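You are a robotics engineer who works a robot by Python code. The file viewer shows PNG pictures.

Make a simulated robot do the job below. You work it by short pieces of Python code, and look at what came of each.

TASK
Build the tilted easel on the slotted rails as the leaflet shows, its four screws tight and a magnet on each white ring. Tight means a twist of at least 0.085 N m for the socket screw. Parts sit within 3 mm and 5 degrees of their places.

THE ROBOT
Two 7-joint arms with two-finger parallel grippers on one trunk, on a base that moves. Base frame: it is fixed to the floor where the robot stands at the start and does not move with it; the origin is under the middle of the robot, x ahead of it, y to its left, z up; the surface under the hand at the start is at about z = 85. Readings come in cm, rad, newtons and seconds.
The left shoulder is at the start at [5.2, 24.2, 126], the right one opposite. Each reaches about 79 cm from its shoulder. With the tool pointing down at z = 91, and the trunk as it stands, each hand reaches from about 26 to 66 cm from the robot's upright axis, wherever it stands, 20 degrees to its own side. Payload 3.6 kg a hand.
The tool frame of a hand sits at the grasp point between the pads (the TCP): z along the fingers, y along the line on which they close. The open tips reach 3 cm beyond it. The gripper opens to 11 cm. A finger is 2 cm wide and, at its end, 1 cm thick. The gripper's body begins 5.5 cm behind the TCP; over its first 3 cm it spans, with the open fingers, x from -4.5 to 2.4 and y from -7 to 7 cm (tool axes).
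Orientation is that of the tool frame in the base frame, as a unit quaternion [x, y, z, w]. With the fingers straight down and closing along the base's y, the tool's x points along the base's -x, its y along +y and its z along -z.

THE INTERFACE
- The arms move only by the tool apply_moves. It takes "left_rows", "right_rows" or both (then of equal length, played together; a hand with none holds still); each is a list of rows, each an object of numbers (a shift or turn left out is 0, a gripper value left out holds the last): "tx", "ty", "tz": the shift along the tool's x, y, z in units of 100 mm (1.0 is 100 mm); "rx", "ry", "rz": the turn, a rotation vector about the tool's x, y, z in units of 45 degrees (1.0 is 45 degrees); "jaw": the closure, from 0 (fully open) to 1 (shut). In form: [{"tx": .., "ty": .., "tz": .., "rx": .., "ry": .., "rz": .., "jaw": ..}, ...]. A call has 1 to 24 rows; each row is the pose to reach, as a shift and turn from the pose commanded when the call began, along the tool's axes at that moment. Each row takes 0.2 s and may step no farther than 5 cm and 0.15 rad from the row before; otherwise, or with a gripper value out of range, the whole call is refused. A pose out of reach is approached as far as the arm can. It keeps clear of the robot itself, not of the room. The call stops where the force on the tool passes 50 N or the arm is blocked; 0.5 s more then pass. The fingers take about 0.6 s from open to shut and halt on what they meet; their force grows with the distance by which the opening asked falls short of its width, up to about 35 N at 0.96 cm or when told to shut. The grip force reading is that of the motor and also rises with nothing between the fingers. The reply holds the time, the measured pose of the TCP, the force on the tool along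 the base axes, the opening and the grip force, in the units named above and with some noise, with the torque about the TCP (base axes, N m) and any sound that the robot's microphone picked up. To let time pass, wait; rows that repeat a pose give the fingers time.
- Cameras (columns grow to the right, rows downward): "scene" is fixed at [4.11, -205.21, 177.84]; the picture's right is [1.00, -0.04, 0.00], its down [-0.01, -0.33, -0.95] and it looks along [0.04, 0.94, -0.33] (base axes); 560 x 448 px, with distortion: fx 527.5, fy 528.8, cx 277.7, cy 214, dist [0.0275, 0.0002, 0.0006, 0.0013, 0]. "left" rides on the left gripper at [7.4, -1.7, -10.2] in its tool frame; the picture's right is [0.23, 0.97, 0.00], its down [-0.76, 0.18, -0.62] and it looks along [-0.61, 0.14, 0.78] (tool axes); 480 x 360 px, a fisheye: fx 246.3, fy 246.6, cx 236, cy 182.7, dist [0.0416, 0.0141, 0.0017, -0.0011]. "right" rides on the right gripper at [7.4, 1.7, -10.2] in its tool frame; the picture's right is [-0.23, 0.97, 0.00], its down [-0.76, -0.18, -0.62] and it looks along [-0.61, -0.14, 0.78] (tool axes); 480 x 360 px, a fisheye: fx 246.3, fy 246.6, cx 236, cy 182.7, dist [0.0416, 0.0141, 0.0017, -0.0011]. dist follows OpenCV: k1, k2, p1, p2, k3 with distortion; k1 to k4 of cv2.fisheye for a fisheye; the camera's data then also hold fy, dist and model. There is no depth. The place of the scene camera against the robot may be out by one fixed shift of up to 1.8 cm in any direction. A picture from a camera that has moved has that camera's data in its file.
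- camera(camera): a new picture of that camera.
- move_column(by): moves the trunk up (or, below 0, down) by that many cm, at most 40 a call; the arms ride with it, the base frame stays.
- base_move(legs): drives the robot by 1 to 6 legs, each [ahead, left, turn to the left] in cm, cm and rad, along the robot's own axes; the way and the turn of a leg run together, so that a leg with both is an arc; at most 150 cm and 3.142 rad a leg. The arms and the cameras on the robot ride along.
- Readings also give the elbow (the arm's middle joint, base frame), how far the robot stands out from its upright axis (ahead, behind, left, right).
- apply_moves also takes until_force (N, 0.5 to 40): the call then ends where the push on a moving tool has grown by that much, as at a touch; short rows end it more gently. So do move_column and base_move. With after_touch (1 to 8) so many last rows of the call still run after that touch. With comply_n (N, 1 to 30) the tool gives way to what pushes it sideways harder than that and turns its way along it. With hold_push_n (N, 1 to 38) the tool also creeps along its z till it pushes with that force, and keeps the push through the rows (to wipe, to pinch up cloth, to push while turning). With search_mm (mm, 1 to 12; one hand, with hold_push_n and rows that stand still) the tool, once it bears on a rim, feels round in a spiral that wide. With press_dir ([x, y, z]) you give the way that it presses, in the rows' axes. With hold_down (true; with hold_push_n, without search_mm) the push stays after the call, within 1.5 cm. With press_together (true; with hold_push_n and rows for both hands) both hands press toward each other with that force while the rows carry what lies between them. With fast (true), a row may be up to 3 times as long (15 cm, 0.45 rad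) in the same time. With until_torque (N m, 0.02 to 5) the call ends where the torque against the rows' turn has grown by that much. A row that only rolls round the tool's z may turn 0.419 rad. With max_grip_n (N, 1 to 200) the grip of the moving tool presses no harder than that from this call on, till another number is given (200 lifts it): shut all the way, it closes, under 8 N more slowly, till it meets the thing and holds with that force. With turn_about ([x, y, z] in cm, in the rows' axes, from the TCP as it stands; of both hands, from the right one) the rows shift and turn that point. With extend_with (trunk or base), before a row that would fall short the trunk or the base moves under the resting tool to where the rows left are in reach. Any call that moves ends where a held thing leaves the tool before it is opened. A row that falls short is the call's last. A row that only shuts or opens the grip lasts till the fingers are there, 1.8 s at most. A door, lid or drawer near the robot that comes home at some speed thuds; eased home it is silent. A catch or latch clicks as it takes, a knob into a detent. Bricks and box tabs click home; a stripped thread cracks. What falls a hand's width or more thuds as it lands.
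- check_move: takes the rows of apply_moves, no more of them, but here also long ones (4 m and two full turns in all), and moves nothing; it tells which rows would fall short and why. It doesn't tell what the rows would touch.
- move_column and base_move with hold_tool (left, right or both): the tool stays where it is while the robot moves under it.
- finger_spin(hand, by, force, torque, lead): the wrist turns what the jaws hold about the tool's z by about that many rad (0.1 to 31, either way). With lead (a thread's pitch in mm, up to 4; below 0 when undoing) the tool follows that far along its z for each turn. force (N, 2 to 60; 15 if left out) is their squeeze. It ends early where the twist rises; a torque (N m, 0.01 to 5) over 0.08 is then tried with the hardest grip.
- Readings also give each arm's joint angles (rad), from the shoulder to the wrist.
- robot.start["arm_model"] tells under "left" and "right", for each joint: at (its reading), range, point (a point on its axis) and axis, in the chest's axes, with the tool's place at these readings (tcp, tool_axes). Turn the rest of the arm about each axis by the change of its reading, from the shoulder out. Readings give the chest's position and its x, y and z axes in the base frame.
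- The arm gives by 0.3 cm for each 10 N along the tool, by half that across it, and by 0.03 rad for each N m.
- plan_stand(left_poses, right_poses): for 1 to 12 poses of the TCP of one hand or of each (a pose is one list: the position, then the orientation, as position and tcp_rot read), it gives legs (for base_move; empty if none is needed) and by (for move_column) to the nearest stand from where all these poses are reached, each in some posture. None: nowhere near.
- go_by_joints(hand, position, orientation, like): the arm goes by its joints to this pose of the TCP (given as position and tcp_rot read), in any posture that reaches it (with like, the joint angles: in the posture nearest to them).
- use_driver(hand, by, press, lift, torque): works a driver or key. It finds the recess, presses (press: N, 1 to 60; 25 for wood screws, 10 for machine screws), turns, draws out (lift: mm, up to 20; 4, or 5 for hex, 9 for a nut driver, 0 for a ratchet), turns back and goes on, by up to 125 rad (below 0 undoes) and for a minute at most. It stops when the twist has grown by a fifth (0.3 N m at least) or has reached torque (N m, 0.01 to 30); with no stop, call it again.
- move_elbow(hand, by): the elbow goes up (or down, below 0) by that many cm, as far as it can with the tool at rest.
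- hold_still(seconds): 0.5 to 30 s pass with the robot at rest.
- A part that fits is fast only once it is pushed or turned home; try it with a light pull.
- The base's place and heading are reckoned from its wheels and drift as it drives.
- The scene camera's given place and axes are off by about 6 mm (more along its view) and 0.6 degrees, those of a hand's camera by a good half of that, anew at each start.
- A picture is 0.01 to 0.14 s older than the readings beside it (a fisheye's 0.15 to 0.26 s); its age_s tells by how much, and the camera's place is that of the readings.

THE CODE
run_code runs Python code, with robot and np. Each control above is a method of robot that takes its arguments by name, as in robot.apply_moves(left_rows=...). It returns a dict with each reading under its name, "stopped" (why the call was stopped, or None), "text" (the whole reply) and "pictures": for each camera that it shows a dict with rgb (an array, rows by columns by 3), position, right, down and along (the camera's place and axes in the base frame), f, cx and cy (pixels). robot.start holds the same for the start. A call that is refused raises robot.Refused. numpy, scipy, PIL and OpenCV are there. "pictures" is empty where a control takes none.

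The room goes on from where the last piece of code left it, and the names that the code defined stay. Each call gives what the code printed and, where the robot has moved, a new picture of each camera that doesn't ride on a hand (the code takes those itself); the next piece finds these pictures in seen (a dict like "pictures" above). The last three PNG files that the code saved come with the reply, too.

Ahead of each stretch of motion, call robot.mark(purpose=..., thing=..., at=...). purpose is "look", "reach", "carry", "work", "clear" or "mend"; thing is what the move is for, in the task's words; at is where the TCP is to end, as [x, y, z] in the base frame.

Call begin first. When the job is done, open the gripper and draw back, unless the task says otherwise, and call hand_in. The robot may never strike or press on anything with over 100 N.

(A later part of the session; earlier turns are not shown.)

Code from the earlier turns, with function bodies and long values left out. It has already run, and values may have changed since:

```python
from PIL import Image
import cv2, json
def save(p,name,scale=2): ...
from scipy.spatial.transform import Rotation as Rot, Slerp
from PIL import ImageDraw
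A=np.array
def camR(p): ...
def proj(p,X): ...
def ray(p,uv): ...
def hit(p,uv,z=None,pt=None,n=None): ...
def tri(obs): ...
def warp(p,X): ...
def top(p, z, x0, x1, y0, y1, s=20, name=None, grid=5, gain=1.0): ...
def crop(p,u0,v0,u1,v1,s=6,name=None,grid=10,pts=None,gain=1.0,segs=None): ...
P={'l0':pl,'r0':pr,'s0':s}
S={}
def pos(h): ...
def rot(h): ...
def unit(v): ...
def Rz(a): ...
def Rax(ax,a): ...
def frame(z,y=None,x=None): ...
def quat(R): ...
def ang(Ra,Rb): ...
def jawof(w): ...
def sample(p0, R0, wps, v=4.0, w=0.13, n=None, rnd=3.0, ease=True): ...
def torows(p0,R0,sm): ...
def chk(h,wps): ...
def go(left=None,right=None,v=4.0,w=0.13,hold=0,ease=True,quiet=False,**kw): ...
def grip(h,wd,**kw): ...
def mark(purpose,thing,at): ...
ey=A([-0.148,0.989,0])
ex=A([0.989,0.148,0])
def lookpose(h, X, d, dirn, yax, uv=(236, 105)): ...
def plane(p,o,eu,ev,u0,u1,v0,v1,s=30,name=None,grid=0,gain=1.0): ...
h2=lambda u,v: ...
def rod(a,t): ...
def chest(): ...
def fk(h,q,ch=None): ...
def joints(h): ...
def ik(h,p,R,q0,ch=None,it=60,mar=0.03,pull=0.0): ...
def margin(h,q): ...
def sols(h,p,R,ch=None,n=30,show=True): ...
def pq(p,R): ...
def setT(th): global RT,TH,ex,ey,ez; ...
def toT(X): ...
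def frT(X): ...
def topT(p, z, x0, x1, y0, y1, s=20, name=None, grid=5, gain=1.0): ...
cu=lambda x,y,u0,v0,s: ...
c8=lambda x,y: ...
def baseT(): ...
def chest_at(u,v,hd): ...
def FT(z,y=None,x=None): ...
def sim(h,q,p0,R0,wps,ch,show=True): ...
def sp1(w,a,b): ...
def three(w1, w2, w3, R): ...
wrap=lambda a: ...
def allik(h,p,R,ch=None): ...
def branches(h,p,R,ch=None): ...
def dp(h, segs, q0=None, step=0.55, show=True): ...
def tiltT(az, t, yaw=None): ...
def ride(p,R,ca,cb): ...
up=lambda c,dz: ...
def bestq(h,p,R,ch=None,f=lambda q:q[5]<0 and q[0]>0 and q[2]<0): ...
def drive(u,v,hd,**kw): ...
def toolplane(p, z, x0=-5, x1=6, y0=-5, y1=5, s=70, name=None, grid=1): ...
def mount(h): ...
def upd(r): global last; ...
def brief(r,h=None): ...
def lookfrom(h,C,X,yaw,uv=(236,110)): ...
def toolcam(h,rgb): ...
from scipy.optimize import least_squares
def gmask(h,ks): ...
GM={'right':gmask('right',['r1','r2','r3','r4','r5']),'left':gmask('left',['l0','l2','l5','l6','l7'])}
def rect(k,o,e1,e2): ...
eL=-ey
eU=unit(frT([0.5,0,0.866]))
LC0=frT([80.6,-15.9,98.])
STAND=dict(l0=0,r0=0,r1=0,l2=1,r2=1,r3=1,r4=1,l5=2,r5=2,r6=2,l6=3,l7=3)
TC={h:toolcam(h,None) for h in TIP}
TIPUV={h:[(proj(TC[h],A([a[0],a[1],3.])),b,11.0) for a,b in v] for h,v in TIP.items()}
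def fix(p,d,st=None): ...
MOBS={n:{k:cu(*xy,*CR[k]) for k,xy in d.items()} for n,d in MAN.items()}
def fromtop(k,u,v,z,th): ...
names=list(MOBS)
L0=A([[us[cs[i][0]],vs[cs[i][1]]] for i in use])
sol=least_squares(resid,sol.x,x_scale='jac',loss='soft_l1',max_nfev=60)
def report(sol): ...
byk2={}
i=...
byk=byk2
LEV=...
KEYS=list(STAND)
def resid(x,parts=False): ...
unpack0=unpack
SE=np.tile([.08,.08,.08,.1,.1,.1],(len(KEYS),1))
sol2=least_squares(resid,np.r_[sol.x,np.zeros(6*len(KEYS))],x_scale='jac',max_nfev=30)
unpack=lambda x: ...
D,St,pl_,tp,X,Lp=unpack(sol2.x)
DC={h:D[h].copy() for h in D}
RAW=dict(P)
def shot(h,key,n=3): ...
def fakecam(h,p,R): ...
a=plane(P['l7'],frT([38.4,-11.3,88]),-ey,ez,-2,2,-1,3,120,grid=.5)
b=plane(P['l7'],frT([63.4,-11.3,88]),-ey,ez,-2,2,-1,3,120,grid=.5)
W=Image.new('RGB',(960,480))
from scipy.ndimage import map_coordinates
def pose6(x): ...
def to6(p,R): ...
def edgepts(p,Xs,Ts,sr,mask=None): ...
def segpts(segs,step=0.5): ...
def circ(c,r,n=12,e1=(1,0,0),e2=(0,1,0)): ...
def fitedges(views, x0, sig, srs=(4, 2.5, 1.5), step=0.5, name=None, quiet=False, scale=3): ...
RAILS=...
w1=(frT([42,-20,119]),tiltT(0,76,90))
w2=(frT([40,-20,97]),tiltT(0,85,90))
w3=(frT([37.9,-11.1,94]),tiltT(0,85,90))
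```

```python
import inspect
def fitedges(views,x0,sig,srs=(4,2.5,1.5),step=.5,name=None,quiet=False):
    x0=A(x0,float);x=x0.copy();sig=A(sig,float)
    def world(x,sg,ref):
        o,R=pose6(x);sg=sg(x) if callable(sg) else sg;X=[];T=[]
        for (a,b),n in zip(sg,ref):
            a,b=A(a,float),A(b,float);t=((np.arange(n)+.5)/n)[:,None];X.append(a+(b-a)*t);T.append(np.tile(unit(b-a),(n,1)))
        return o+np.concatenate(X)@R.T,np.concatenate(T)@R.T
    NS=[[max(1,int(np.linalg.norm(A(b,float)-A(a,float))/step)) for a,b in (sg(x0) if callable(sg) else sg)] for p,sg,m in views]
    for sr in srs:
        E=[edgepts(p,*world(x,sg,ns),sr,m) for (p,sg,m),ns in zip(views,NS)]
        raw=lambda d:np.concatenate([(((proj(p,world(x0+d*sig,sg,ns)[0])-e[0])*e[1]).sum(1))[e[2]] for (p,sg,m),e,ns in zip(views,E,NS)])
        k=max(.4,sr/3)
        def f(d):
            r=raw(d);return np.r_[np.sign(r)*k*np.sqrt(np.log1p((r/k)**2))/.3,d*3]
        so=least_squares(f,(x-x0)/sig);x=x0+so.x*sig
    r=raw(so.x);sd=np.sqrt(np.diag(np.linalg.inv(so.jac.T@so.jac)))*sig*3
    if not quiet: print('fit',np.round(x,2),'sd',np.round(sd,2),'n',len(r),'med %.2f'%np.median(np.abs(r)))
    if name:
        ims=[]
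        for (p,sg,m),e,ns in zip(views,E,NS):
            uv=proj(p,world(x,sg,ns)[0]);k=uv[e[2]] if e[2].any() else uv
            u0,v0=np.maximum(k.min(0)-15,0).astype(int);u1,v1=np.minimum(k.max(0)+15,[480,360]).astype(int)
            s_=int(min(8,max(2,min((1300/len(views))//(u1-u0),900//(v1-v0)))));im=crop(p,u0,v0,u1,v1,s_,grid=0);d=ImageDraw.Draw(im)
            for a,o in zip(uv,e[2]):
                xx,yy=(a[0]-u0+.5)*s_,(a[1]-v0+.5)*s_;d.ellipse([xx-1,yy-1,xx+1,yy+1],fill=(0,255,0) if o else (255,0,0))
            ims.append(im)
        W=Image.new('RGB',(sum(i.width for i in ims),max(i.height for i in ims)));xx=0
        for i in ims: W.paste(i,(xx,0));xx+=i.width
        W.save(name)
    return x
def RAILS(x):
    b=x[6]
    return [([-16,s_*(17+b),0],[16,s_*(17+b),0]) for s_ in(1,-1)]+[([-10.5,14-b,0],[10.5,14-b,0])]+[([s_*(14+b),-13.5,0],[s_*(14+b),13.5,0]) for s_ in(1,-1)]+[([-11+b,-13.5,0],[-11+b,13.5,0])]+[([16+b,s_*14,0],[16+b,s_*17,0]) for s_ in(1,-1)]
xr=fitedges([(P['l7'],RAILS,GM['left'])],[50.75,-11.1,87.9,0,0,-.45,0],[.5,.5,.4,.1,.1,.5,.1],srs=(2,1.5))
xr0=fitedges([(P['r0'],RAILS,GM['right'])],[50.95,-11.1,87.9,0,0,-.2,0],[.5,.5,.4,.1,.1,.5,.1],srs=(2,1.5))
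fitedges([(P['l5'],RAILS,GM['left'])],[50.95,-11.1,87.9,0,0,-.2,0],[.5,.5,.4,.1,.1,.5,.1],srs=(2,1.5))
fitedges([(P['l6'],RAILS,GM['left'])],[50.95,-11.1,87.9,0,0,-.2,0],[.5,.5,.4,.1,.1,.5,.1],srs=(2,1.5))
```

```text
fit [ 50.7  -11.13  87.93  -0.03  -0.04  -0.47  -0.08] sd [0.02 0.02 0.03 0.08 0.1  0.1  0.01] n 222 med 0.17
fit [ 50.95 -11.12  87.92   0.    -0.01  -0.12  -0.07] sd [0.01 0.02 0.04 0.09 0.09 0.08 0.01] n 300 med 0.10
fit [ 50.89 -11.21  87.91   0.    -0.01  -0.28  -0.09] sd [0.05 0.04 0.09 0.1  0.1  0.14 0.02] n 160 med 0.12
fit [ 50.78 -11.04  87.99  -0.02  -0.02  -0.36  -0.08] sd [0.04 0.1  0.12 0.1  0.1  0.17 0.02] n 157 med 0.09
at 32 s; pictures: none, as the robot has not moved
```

```python
pL,RL=lookfrom('left',[47,13,113.5],[52,-6,89],-65);print(toT(pL),[np.round(toT(pL+RL@A(x))) for x in([-1,6.5,3],[-1,-6.5,3],[-4.5,7,-5.5],[-4.5,-7,-5.5])])
w1=(frT([41,-21,119]),tiltT(0,78,90));w2=(frT([39.5,-21,97]),tiltT(0,86,90))
mark('carry','base board',frT([37.7,-11.1,90.5]))
go(left=[(pL,RL)],right=[w1],v=3,w=0.08)
q=shot('left','l8',6)
xr=fitedges([(q,RAILS,GM['left'])],[50.75,-11.1,87.93,0,0,-.4,-.08],[.5,.5,.2,.1,.1,.5,.05],srs=(2,1.5),name='s.png');save(q,'l.png')
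```

```text
[ 49.865   3.246 105.854] [array([ 57.,   2., 103.]), array([ 44.,   0., 103.]), array([ 57.,   2., 112.]), array([ 43.,  -0., 113.])]
t=34.8 stop=None
 l T[ 49.68   3.27 106.2 ] z=[ 0.025 -0.302 -0.953] y=[ 0.989  0.145 -0.02 ] F=[-1.3  0.2  0. ] M=[-0.03  0.01 -0.02] w=11.00 g=0.1 q=[ 1.23  0.29 -0.8   1.23  1.84 -2.12  0.18]
 r T[ 40.81 -21.1  119.16] z=[ 0.977 -0.002 -0.215] y=[-0.215 -0.009 -0.977] F=[ 0.5  0.7 -8.2] M=[0.02 0.97 0.03] w=1.21 g=35.2 q=[ 1.71  0.83 -1.71  2.23  0.56 -1.42  0.43] 
  err left [-0.191 -0.007  0.345] 0.2 deg
  err right [-0.171 -0.132  0.159] 0.7 deg
fit [ 50.74 -11.19  88.08   0.01  -0.05  -0.37  -0.1 ] sd [0.02 0.02 0.03 0.07 0.09 0.09 0.01] n 250 med 0.12
at 35 s; pictures: scene, s.png, l.png
```

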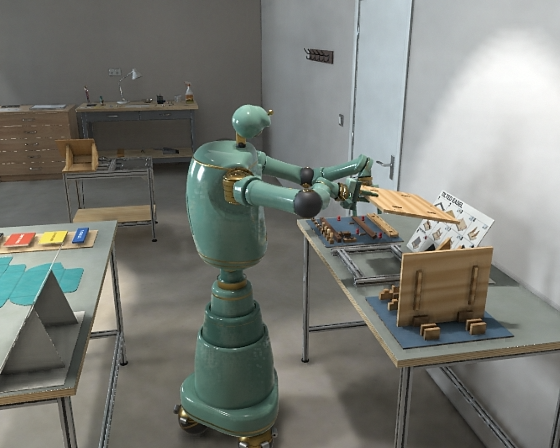

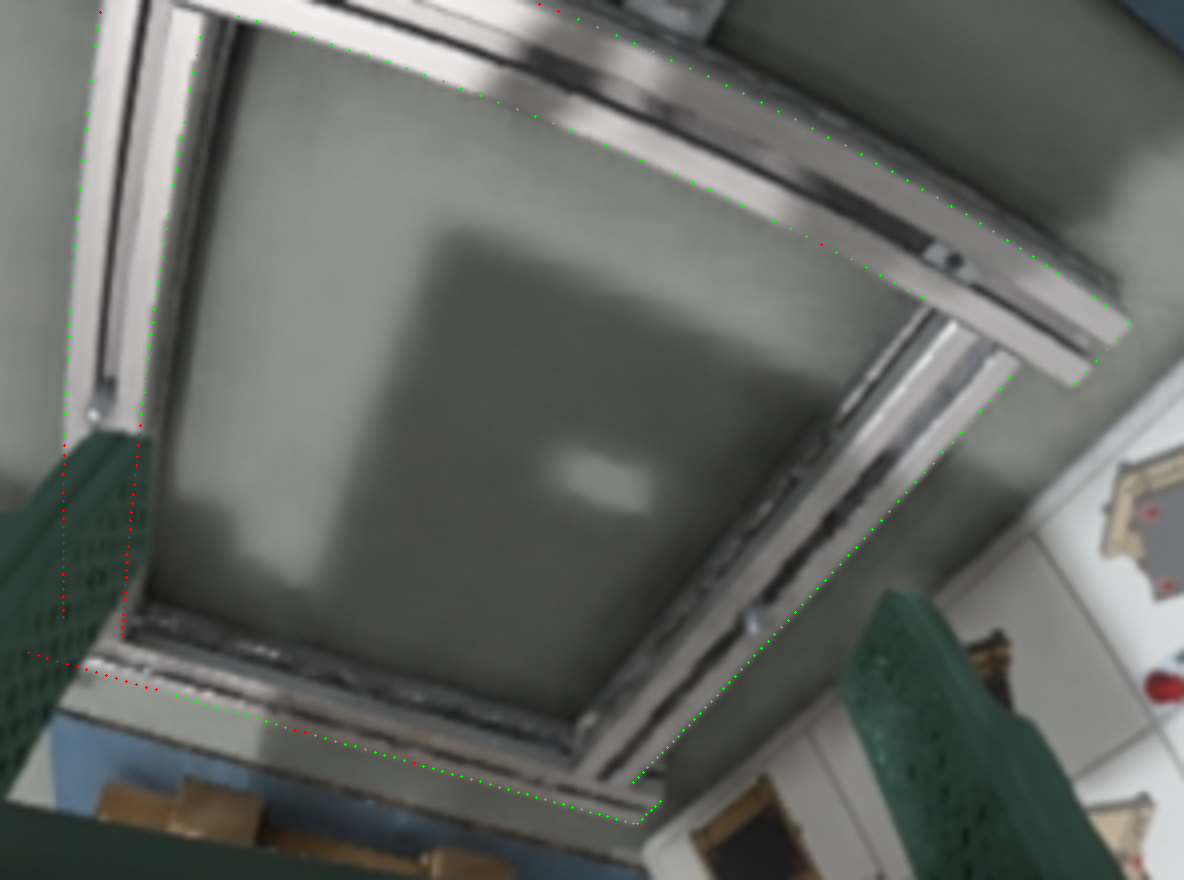

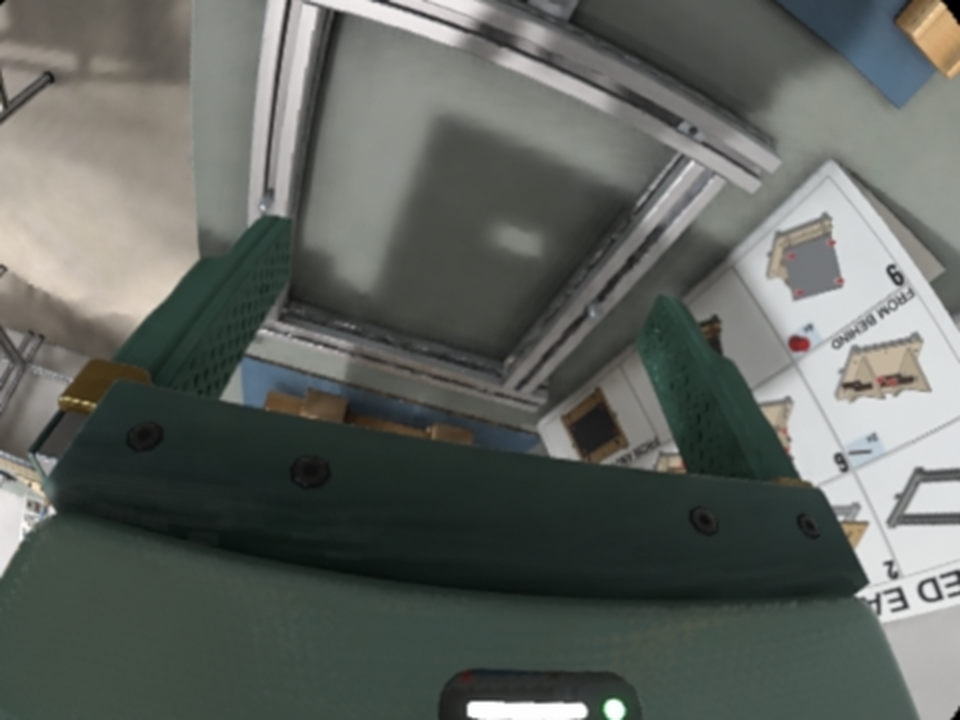

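```python
w2=(frT([39,-21,99]),tiltT(0,83,90));w3=(frT([37.9,-11.15,94.8]),tiltT(0,83,90))
go(right=[w2,w3],v=3,w=0.08)
q=shot('left','l9',6);shot('right','r9',3)
def BOARD(x):
    s=[([-15,-18,0],[-15,18,0]),([15,-18,0],[15,18,0]),([-15,-18,0],[15,-18,0]),([-15,18,-1.2],[15,18,-1.2])]
    return s+BHOLES(x)
def BHOLES(x=None,which=None):
    s=[]
    for a in(1,-1):
        s+=circ([a*12.5,0,0],.45,8)
        for b in(1,-1): s+=circ([a*10,b*15.5,0],.33,8)
    return s
def boardguess():
    p,R=pos('right'),rot('right');return to6(p+R@A([0,-.6,13.]),R@np.stack([[0,0,1],[-1,0,0],[0,-1,0]],1))
g=boardguess();print(g)
xb=fitedges([(q,BOARD,GM['left'])],g,[.5,.5,.4,1,1.5,1],srs=(5,3,2,1.5),name='s.png')
topT(P['l8'],85.05,26,42,-25,10,30,'l.png',grid=1);save(P['r9'],'r.png')
```

```text
t=37.6 stop=None
 r T[ 38.12 -10.74  95.05] z=[ 0.992  0.003 -0.124] y=[-0.124  0.004 -0.992] F=[ 0.2  0.4 -7.6] M=[ 0.06  0.96 -0.01] w=1.21 g=34.9 q=[ 1.06  0.43 -1.86  1.79 -0.16 -1.61  0.81] 
  err right [0.149 0.443 0.253] 0.3 deg
[ 51.096 -10.695  94.04    0.231   7.106   0.172]
fit [ 51.01 -10.58  93.92   0.13   5.87  -1.35] sd [0.09 0.02 0.07 0.17 0.55 0.15] n 133 med 0.26
at 38 s; pictures: scene, s.png, l.png, r.png
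```

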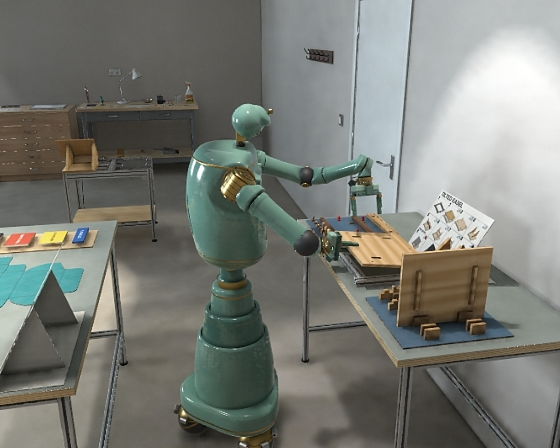

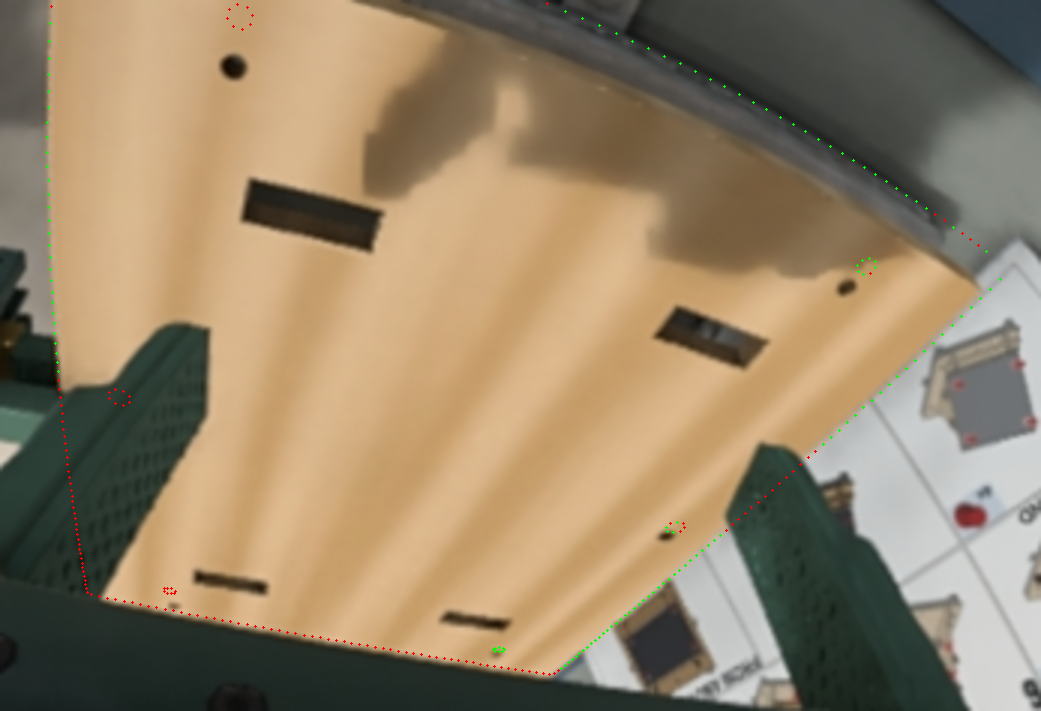

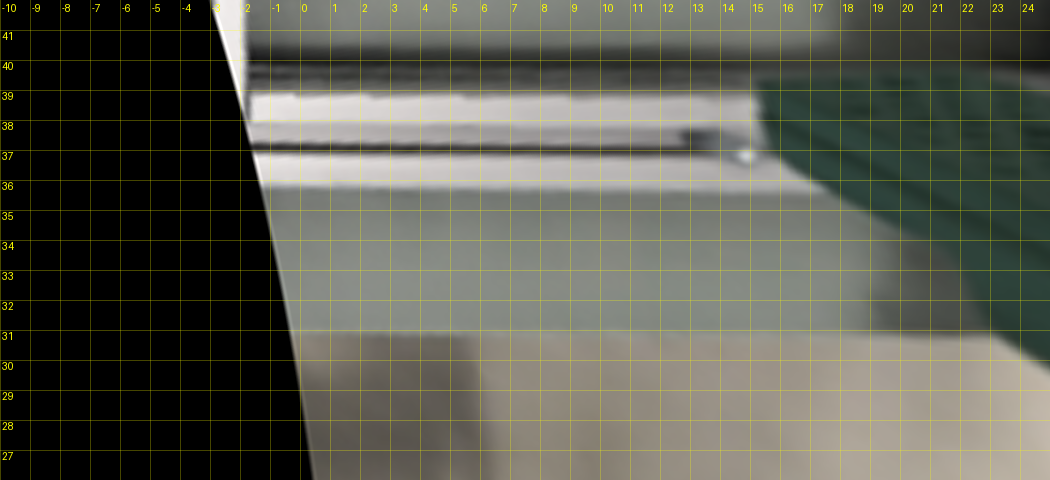

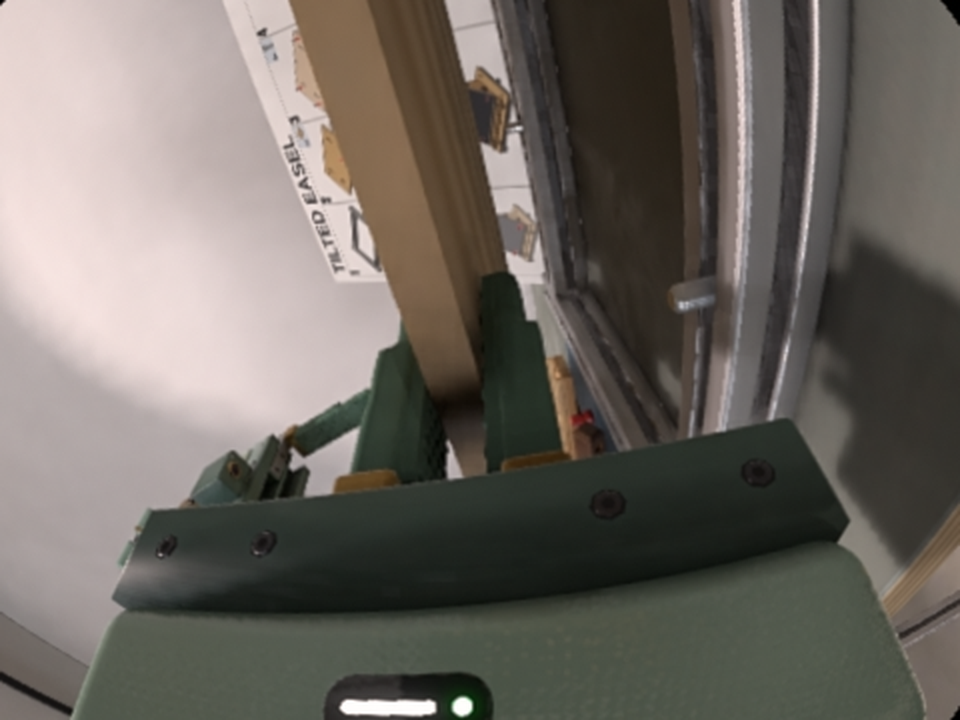

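```python
def blob(p,uv,r=5,dark=True):
    g=cv2.cvtColor(p['rgb'],cv2.COLOR_RGB2GRAY).astype(float);u,v=uv
    for it in range(4):
        U,V=np.meshgrid(np.arange(int(u)-r-2,int(u)+r+4),np.arange(int(v)-r-2,int(v)+r+4));G=g[np.clip(V,0,359),np.clip(U,0,479)];d=np.hypot(U-u,V-v)
        ring=(d>r-1)&(d<r+1);co=np.linalg.lstsq(np.c_[np.ones(ring.sum()),U[ring]-u,V[ring]-v],G[ring],rcond=None)[0];bg=co[0]+co[1]*(U-u)+co[2]*(V-v)
        w=((bg-G) if dark else (G-bg))*(d<r);w=np.clip(w-0.25*w.max(),0,None);u,v=(w*U).sum()/w.sum(),(w*V).sum()/w.sum()
    return A([u,v])
o,R=pose6(g)
plane(q,o,-R[:,1],R[:,0],-21,21,-18,18,28,'s.png',grid=2)
```

```text
at 38 s; pictures: s.png
```

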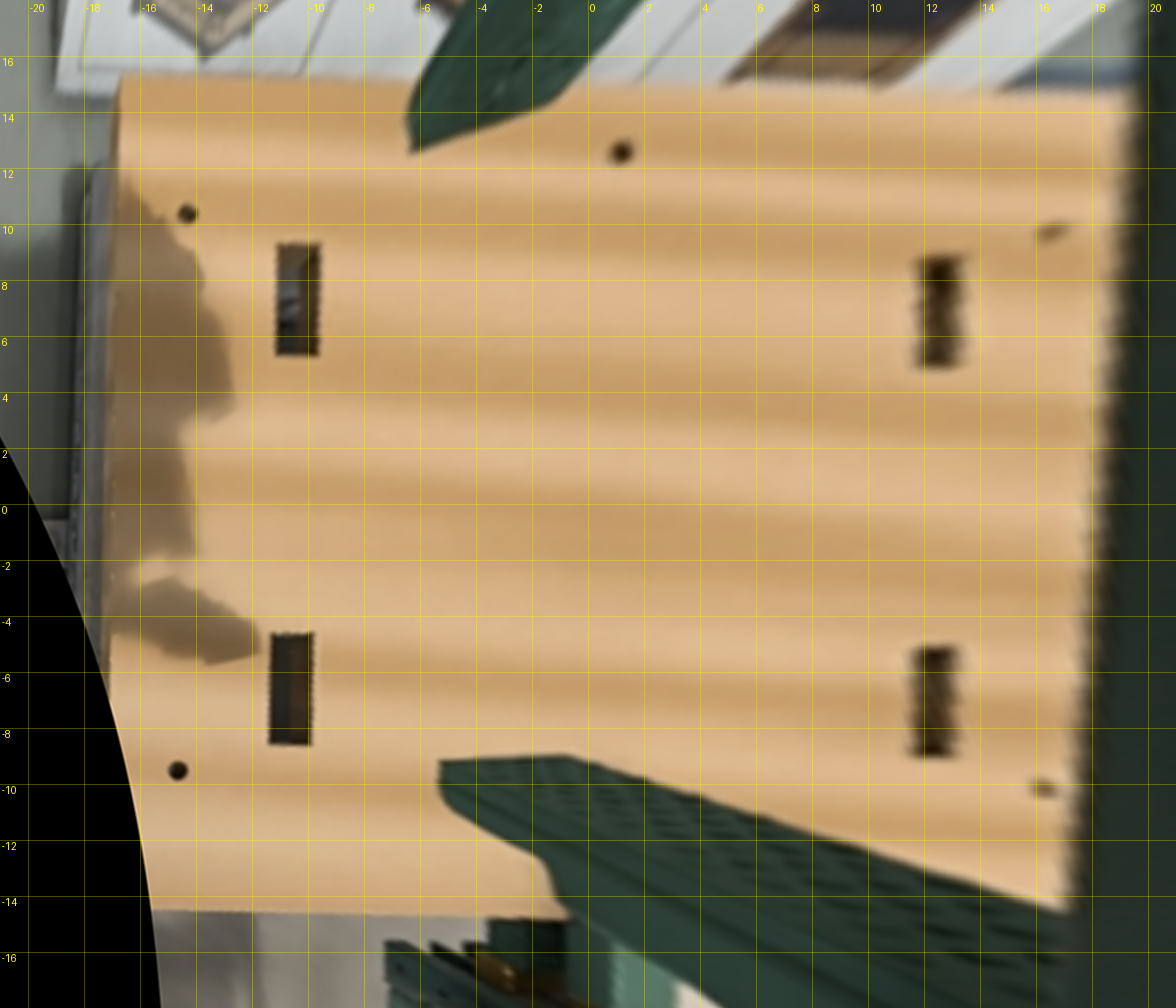

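```python
def rectseg(c,a,b): 
    q=[A(c)+[sa*a,sb*b,0] for sa,sb in((1,1),(1,-1),(-1,-1),(-1,1),(1,1))];return [(i+(j-i)*.12,j-(j-i)*.12) for i,j in zip(q[:-1],q[1:])]
def BOARD(x):
    s=[([-15,-17,0],[-15,17,0]),([15,-17,0],[15,17,0])]+BHOLES()
    for a in(1,-1):
        for b in(1,-1): s+=rectseg([a*7,b*11.5,0],x[6],x[7])
    return s
xb=fitedges([(q,BOARD,GM['left'])],np.r_[g+[.2,-1,0,0,0,-1.1],2.0,.77],[.5,.5,.4,1,1.5,1,.1,.1],srs=(2.5,1.5),name='s.png')
ob,Rb_=pose6(xb);INH=(rot('right').T@(ob-pos('right')),rot('right').T@Rb_);print(INH)
for nm,pt,uv in (('rear',[12.5,0,0],None),):
    u=blob(q,proj(q,ob+Rb_@A(pt)),4);print(toT(hit(q,u,pt=ob,n=Rb_[:,2])),toT(ob+Rb_@A(pt)))
orr,Rr=pose6(xr);print('pins',toT(orr+Rr@A([12.5,0,0])),toT(orr+Rr@A([-12.5,0,0])))
r9=P['r9'];plane(r9,orr+Rr@A([-12.5,0,0]),ex,ez,-2,2,-1,2,150,'r.png',grid=.5)
```

```text
fit [ 51.24 -11.75  93.97   0.23   7.17  -0.96   2.     0.76] sd [0.02 0.03 0.03 0.1  0.15 0.09 0.03 0.02] n 170 med 0.22
(array([ 1.054, -0.552, 13.15 ]), array([[ 0.02 , -1.   , -0.   ],
       [ 0.001,  0.   , -1.   ],
       [ 1.   ,  0.02 ,  0.001]]))
[ 63.591 -11.932  92.414] [ 63.643 -11.952  92.408]
pins [ 63.237 -11.267  88.086] [ 38.237 -11.106  88.066]
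at 38 s; pictures: s.png, r.png
```

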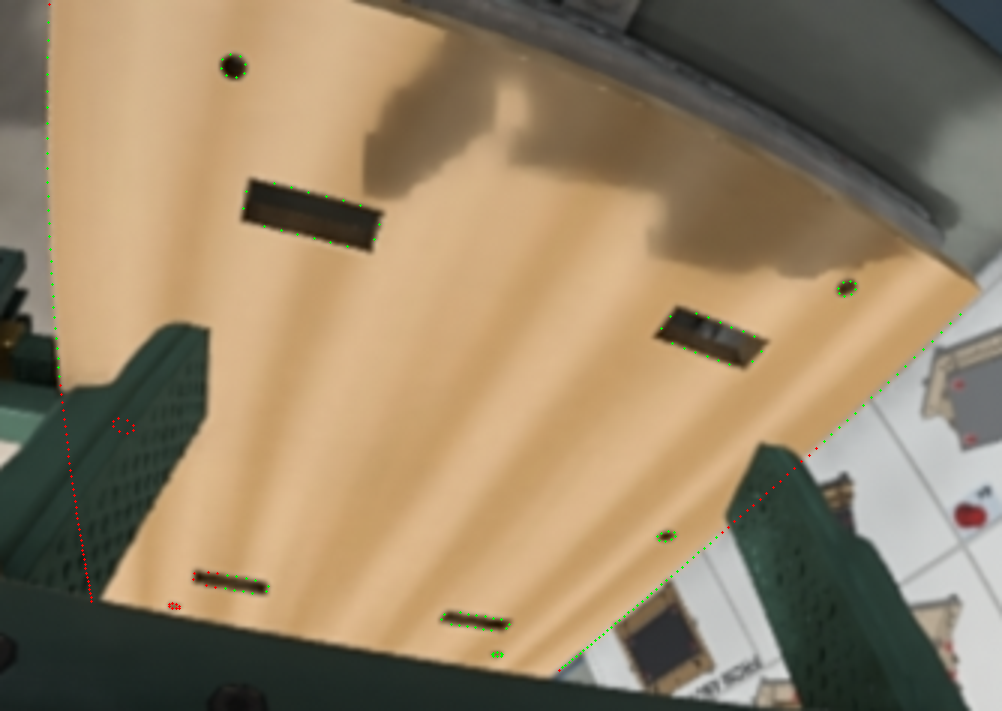

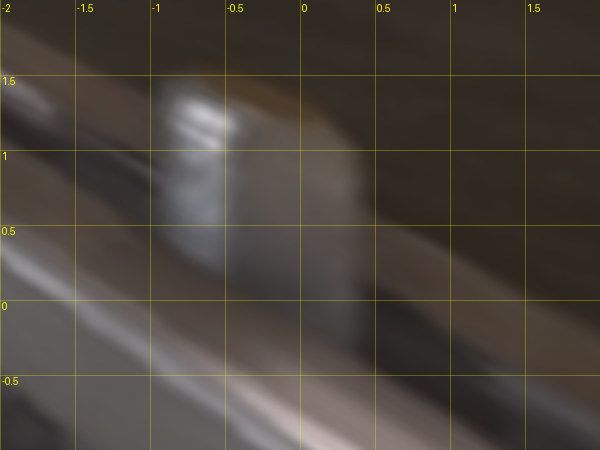

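```python
def torows(p0,R0,sm,h=None):
    Rc=R0
    if h is not None:
        tq=A(S[h+'_torque'])
        if np.linalg.norm(tq)>0.15: Rc=Rot.from_rotvec(-0.028*tq).as_matrix()@R0
    rows=[]
    for p,R,wd in sm:
        d=Rc.T@(p-p0)/10;rv=Rc.T@Rot.from_matrix(R@R0.T).as_rotvec()/(np.pi/4)
        r=dict(tx=d[0],ty=d[1],tz=d[2],rx=rv[0],ry=rv[1],rz=rv[2]);r={k:float(x) for k,x in r.items()}
        if wd is not None: r['jaw']=jawof(wd)
        rows.append(r)
    return rows
def go(left=None,right=None,v=4.0,w=0.13,hold=0,ease=True,quiet=False,**kw):
    W={h:x for h,x in(('left',left),('right',right)) if x is not None}
    n=max(len(sample(pos(h),rot(h),x,v,w,ease=ease)) for h,x in W.items())
    SM={h:sample(pos(h),rot(h),x,v,w,n=n,ease=ease) for h,x in W.items()}
    for h in SM: SM[h]+= [SM[h][-1]]*hold
    n+=hold;k=-(-n//24);cuts=np.linspace(0,n,k+1).astype(int)
    for a,b in zip(cuts[:-1],cuts[1:]):
        r=upd(robot.apply_moves(**{h+'_rows':torows(pos(h),rot(h),SM[h][a:b],h) for h in SM},**kw))
        if r['stopped']: break
        if b<n and any(np.linalg.norm(pos(h)-SM[h][b-1][0])>0.8 for h in SM): print('fell short');break
    if not quiet:
        brief(r,list(W)[0] if len(W)==1 else None)
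        for h in SM: print('  err',h,np.round(toT(pos(h)-SM[h][-1][0]),2),'%.1f deg'%np.degrees(ang(rot(h),SM[h][-1][1])))
    return r
def handfor(h,o,R,o2,R2):
    dR=R2@R.T;return o2+dR@(pos(h)-o),dR@rot(h)
def board_target(z,pitch):
    R2=pose6([0,0,0,0,pitch,xr[5]])[1];pin=orr+Rr@A([12.5,0,0]);pin[2]=z;return pin-R2@A([12.5,0,-1.0]),R2
t=handfor('right',ob,Rb_,*board_target(89.75,7))
go(right=[t],v=1,hold=1)
q=shot('left','l10',6)
def bguess(): return np.r_[to6(pos('right')+rot('right')@INH[0],rot('right')@INH[1]),2,.76]
xb=fitedges([(q,BOARD,GM['left'])],bguess(),[.3,.3,.2,.5,.5,.5,.02,.02],srs=(2.5,1.5));print(bguess())
ob,Rb_=pose6(xb);print('hole bottom',toT(ob+Rb_@A([12.5,0,-1.0])),'front',toT(ob+Rb_@A([-12.5,0,-1.0])))
save(shot('right','r10'),'r.png')
```

```text
t=38.7 stop=None
 r T[ 37.74 -10.33  93.19] z=[ 0.993  0.012 -0.115] y=[-0.115  0.005 -0.993] F=[-0.7  0.3 -7.1] M=[ 0.09  0.99 -0.03] w=1.21 g=35.1 q=[ 1.02  0.41 -1.87  1.74 -0.21 -1.6   0.84] 
  err right [-0.08 -0.02 -0.12] 0.4 deg
fit [ 50.98 -11.1   92.21   0.3    6.92  -0.34   2.     0.76] sd [0.02 0.02 0.03 0.09 0.14 0.08 0.02 0.01] n 179 med 0.11
[ 50.877 -11.221  92.221   0.257   6.662  -0.458   2.      0.76 ]
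hole bottom [ 63.272 -11.164  89.712] front [ 38.455 -11.031  92.725]
at 39 s; pictures: scene, r.png
```

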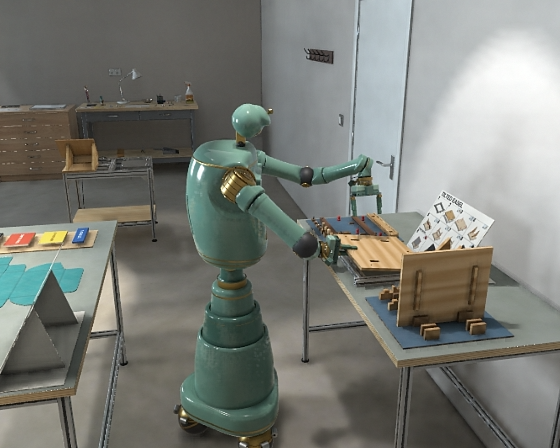

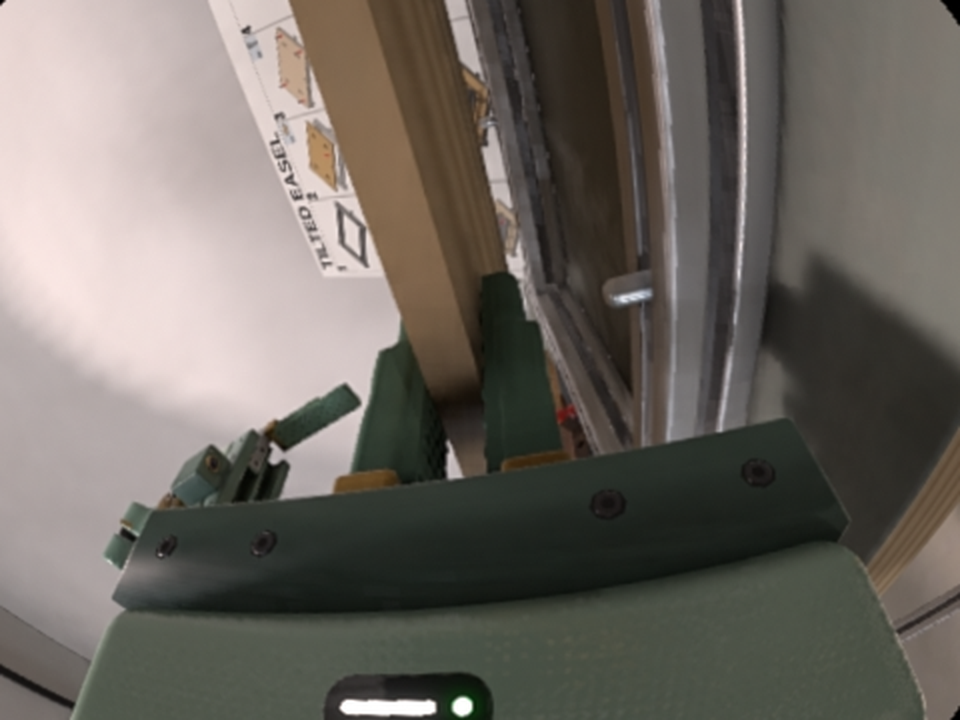

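```python
def rel(h,d,dR=None,wd=None): return (pos(h)+frT(d),rot(h) if dR is None else RT@dR@RT.T@rot(h),wd)
go(right=[rel('right',[-.03,-.09,-1.3])],v=.4,hold=2,until_force=6)
q=shot('left','l11',6)
xb=fitedges([(q,BOARD,GM['left'])],bguess(),[.3,.3,.2,.5,.5,.5,.02,.02],srs=(2.5,1.5))
ob,Rb_=pose6(xb);print('hole underside',toT(ob+Rb_@A([12.5,0,-1.2])),'rear edge',toT(ob+Rb_@A([15,0,-1.2])))
save(shot('right','r11'),'r.png')
```

```text
t=40.2 stop=None
 r T[ 37.72 -10.39  91.8 ] z=[ 0.994  0.013 -0.112] y=[-0.112  0.003 -0.994] F=[ 1.   0.6 -7. ] M=[-0.03  0.79  0.03] w=1.21 g=34.7 q=[ 1.    0.4  -1.88  1.69 -0.25 -1.58  0.87] 
  err right [ 0.01  0.03 -0.09] 0.2 deg
fit [ 50.94 -11.24  91.01   0.22   6.59  -0.31   2.     0.76] sd [0.02 0.02 0.03 0.09 0.15 0.08 0.02 0.01] n 181 med 0.09
hole underside [ 63.219 -11.293  88.384] rear edge [ 65.703 -11.305  88.098]
at 40 s; pictures: scene, r.png
```

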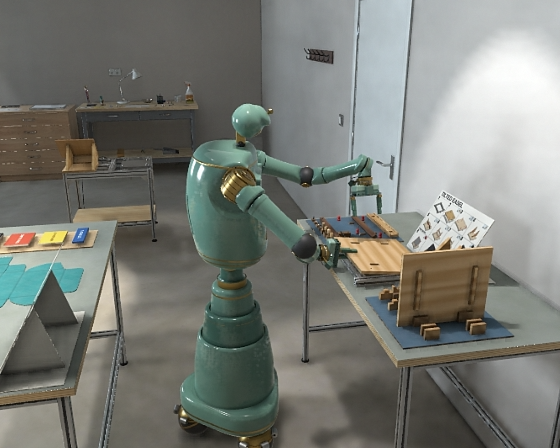

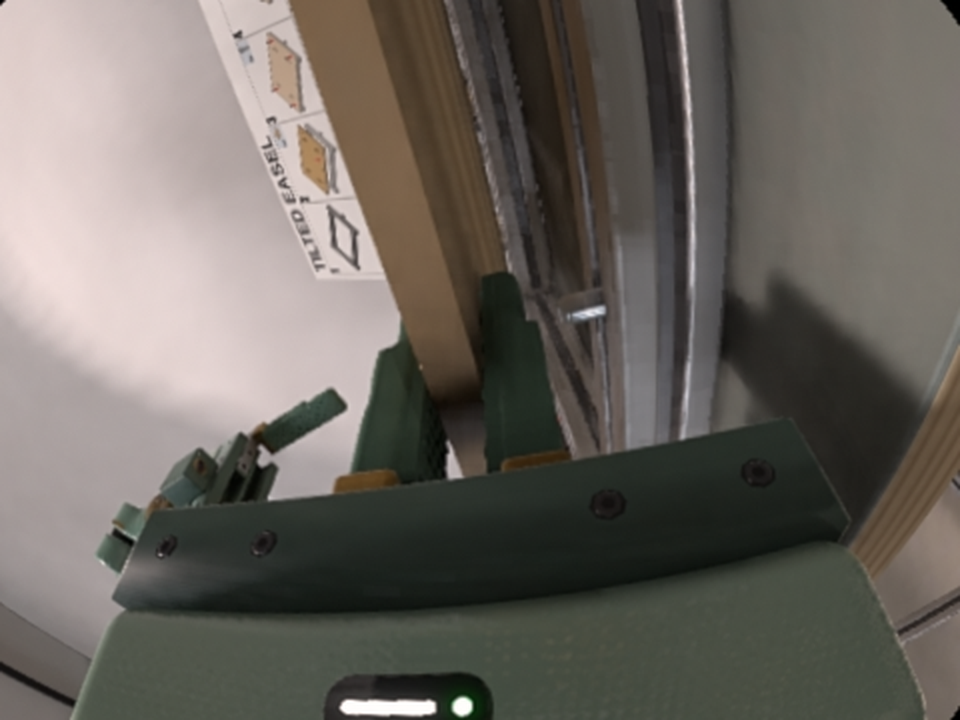

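```python
mark('carry','base board',frT([33.5,-10.4,88.7]))
go(right=[rel('right',[0,0,.3],wd=1.85)+(.15,),rel('right',[-3.0,0,.3],Rax([0,1,0],-1.0),1.85)],v=.6,hold=1,ease=False)
q=shot('left','l12',6)
xb=fitedges([(q,BOARD,GM['left'])],xb+[0,0,-.1,0,-.7,0,0,0],[.4,.3,.3,.5,1,.5,.02,.02],srs=(3,2,1.5))
ob,Rb_=pose6(xb);print('hole underside',toT(ob+Rb_@A([12.5,0,-1.2])),'front hole',toT(ob+Rb_@A([-12.5,0,-1.2])),'front edge',toT(ob+Rb_@A([-15,0,-1.2])))
save(shot('right','r12'),'r.png')
```

```text
t=42.1 stop=None
 r T[ 34.73 -10.38  92.25] z=[ 0.995  0.011 -0.1  ] y=[-0.1    0.006 -0.995] F=[ 1.8  0.5 -3.7] M=[-0.09  0.13  0.01] w=1.94 g=2.3 q=[ 0.96  0.44 -1.89  1.79 -0.26 -1.67  0.87] 
  err right [0.01 0.   0.14] 0.4 deg
fit [ 50.92 -11.27  90.81   0.01   6.11  -0.14   2.     0.76] sd [0.02 0.03 0.03 0.09 0.15 0.08 0.02 0.01] n 184 med 0.08
hole underside [ 63.225 -11.297  88.288] front hole [ 38.367 -11.238  90.951] front edge [ 35.882 -11.232  91.217]
at 42 s; pictures: scene, r.png
```

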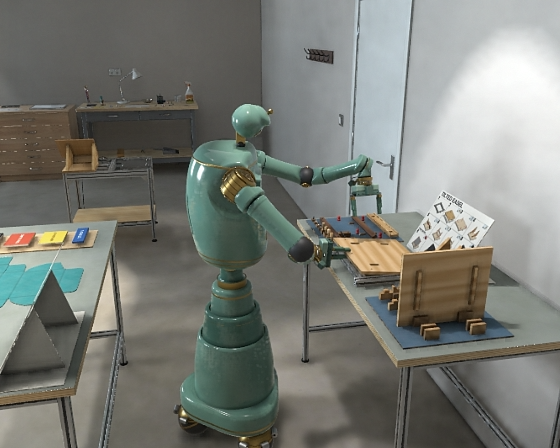

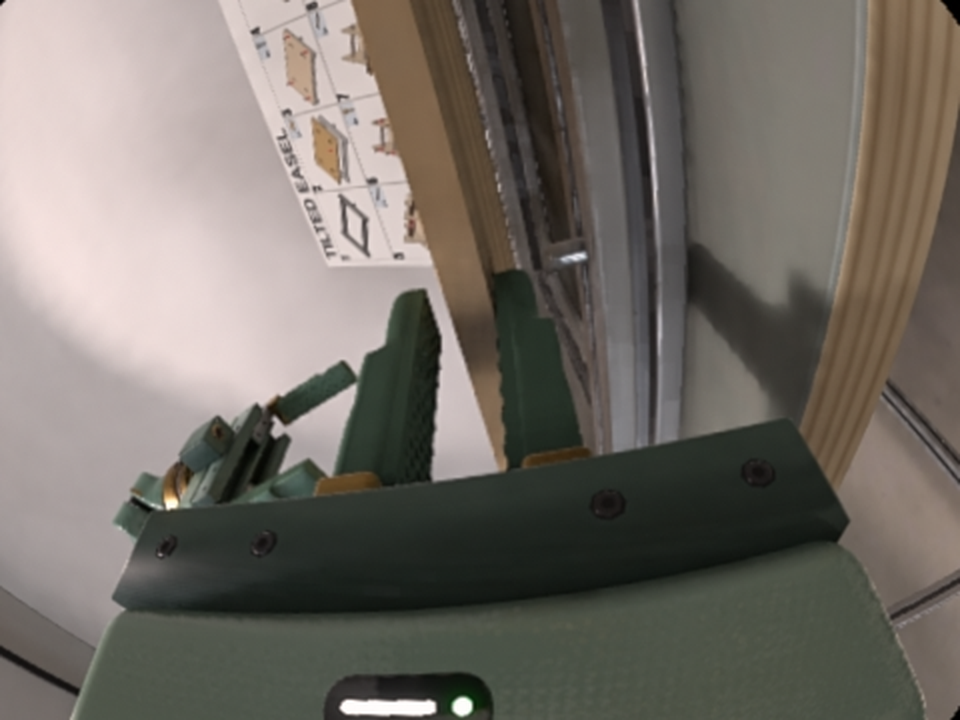

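```python
r12=P['r12'];R_=r12['tR']
plane(r12,r12['tp']+R_[:,0]*1.0,R_[:,2],-R_[:,1],-3,6,-4,3,110,'l.png',grid=.5)
Rt=tiltT(0,88.5,90.6)
go(right=[(frT([33.55,-10.25,90.45]),Rt)],v=.5,hold=1,until_force=5)
q=shot('left','l13',6)
xb=fitedges([(q,BOARD,GM['left'])],[50.8,-11.2,89.95,0,2.6,-.35,2,.76],[.4,.3,.3,.5,1,.5,.02,.02],srs=(3,2,1.5))
ob,Rb_=pose6(xb);print('hole underside',toT(ob+Rb_@A([12.5,0,-1.2])),'front hole',toT(ob+Rb_@A([-12.5,0,-1.2])),'front edge',toT(ob+Rb_@A([-15,0,-1.2])))
r12=shot('right','r13');save(r12,'r.png');R_=r12['tR']
plane(r12,r12['tp']+R_[:,0]*1.0,R_[:,2],-R_[:,1],-3,6,-4,3,110,'s.png',grid=.5)
```

```text
t=43.7 stop=None
 r T[ 33.47 -10.29  90.46] z=[ 1.     0.005 -0.026] y=[-0.025 -0.009 -1.   ] F=[ 0.1 -0.6 -4.2] M=[ 0.05  0.11 -0.04] w=1.94 g=1.9 q=[ 0.9   0.41 -1.91  1.7  -0.37 -1.72  0.94] 
  err right [-0.08 -0.04  0.01] 0.3 deg
fit [ 50.78 -11.26  90.     0.02   2.93  -0.16   2.     0.76] sd [0.02 0.02 0.03 0.1  0.16 0.09 0.02 0.01] n 184 med 0.09
hole underside [ 63.201 -11.296  88.164] front hole [ 38.234 -11.228  89.443] front edge [ 35.737 -11.222  89.571]
at 44 s; pictures: scene, l.png, r.png, s.png
```

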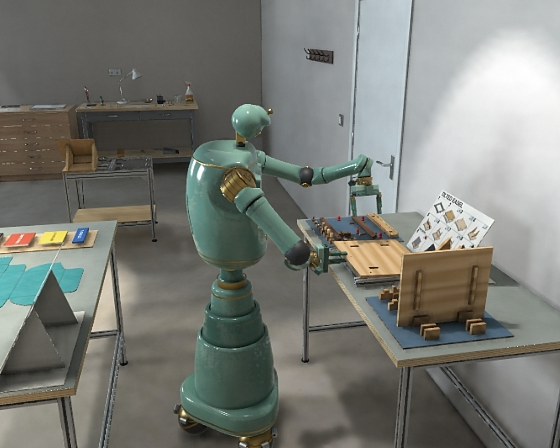

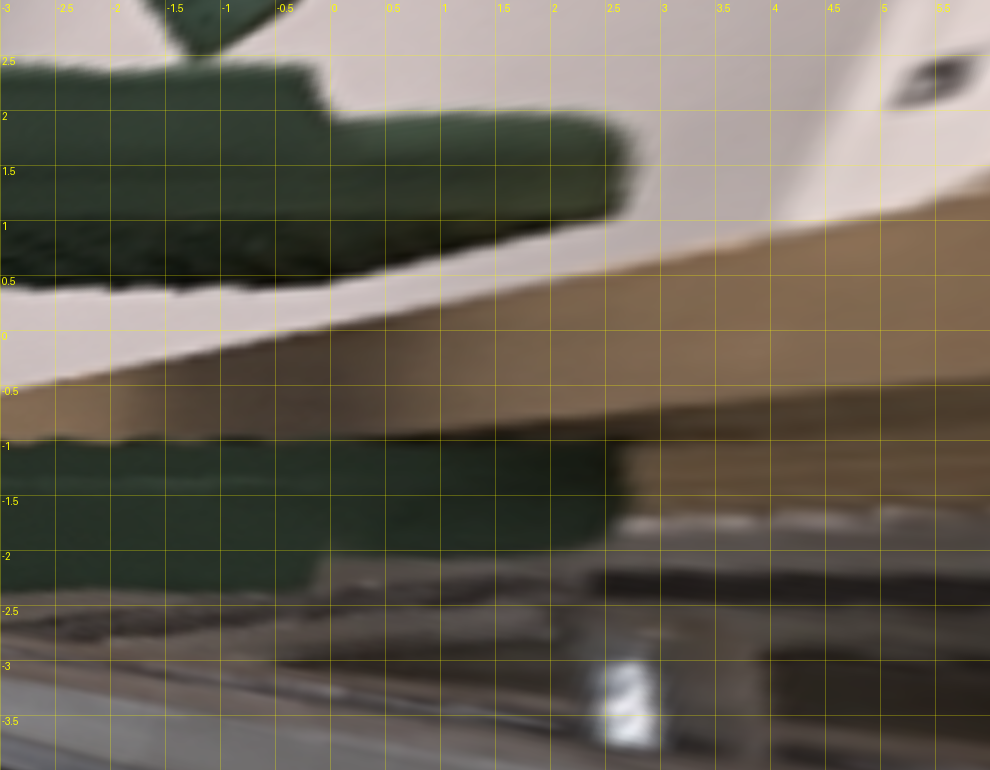

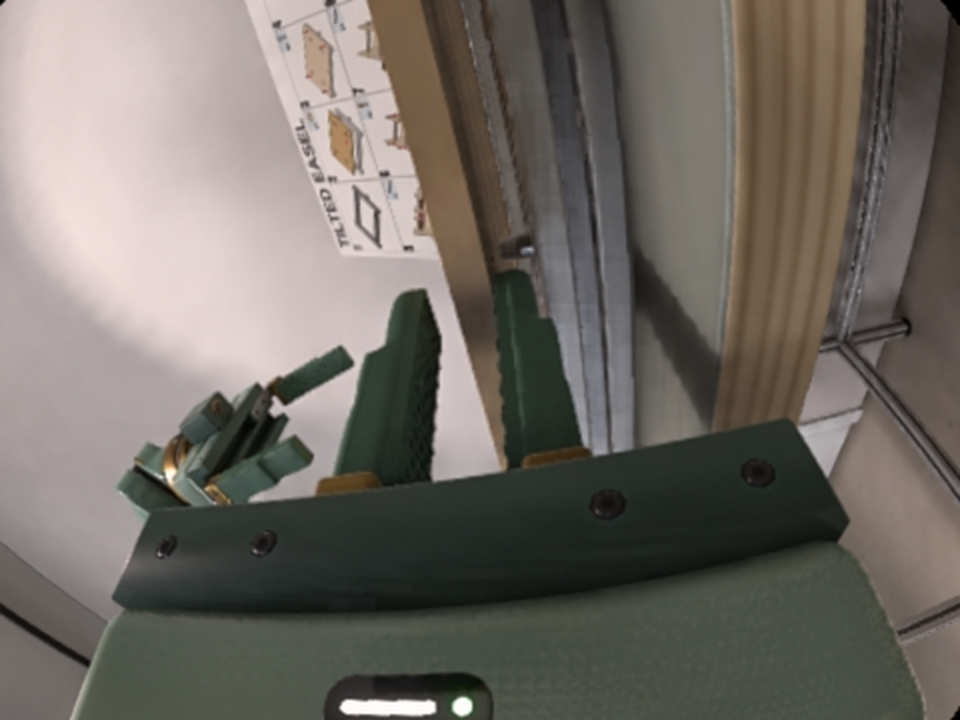

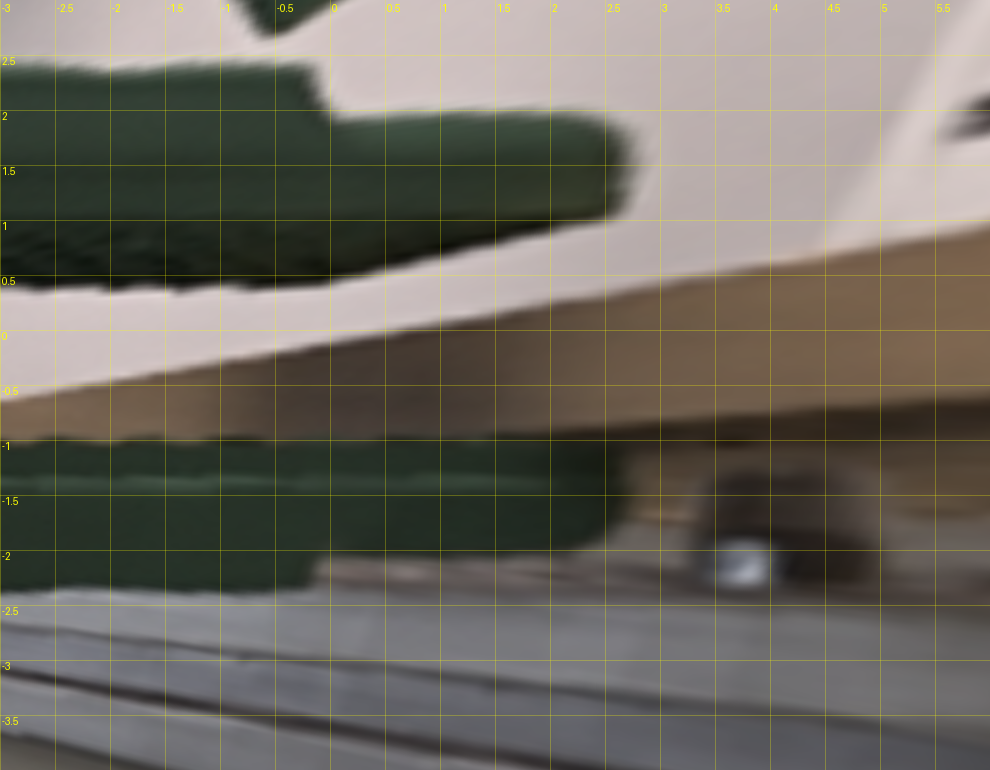

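```python
go(right=[rel('right',[0,.13,-.35]),rel('right',[0,.13,-1.62],Rax([0,1,0],-1.5))],v=.45,hold=1,until_force=9)
q=shot('left','l14',6)
xb=fitedges([(q,BOARD,GM['left'])],[50.74,-11.2,89.3,0,0.2,-.35,2,.76],[.4,.3,.3,.5,1,.5,.02,.02],srs=(3,2,1.5))
ob,Rb_=pose6(xb);print('hole underside',toT(ob+Rb_@A([12.5,0,-1.2])),'front hole',toT(ob+Rb_@A([-12.5,0,-1.2])))
r12=shot('right','r14');save(r12,'r.png');save(q,'l.png')
```

```text
t=45.8 stop=None
 r T[ 33.77 -10.09  88.85] z=[1.    0.005 0.   ] y=[ 0.001 -0.015 -1.   ] F=[-0.4  0.4  0. ] M=[ 0.02 -0.    0.01] w=1.86 g=0.0 q=[ 0.87  0.37 -1.93  1.6  -0.42 -1.72  1.01] 
  err right [0.3  0.08 0.01] 0.3 deg
fit [ 50.87 -11.1   89.2    0.06   0.05  -0.35   2.     0.76] sd [0.02 0.02 0.03 0.1  0.17 0.09 0.02 0.01] n 185 med 0.07
hole underside [ 63.37  -11.176  87.988] front hole [ 38.37  -11.025  88.009]
at 46 s; pictures: scene, r.png, l.png
```

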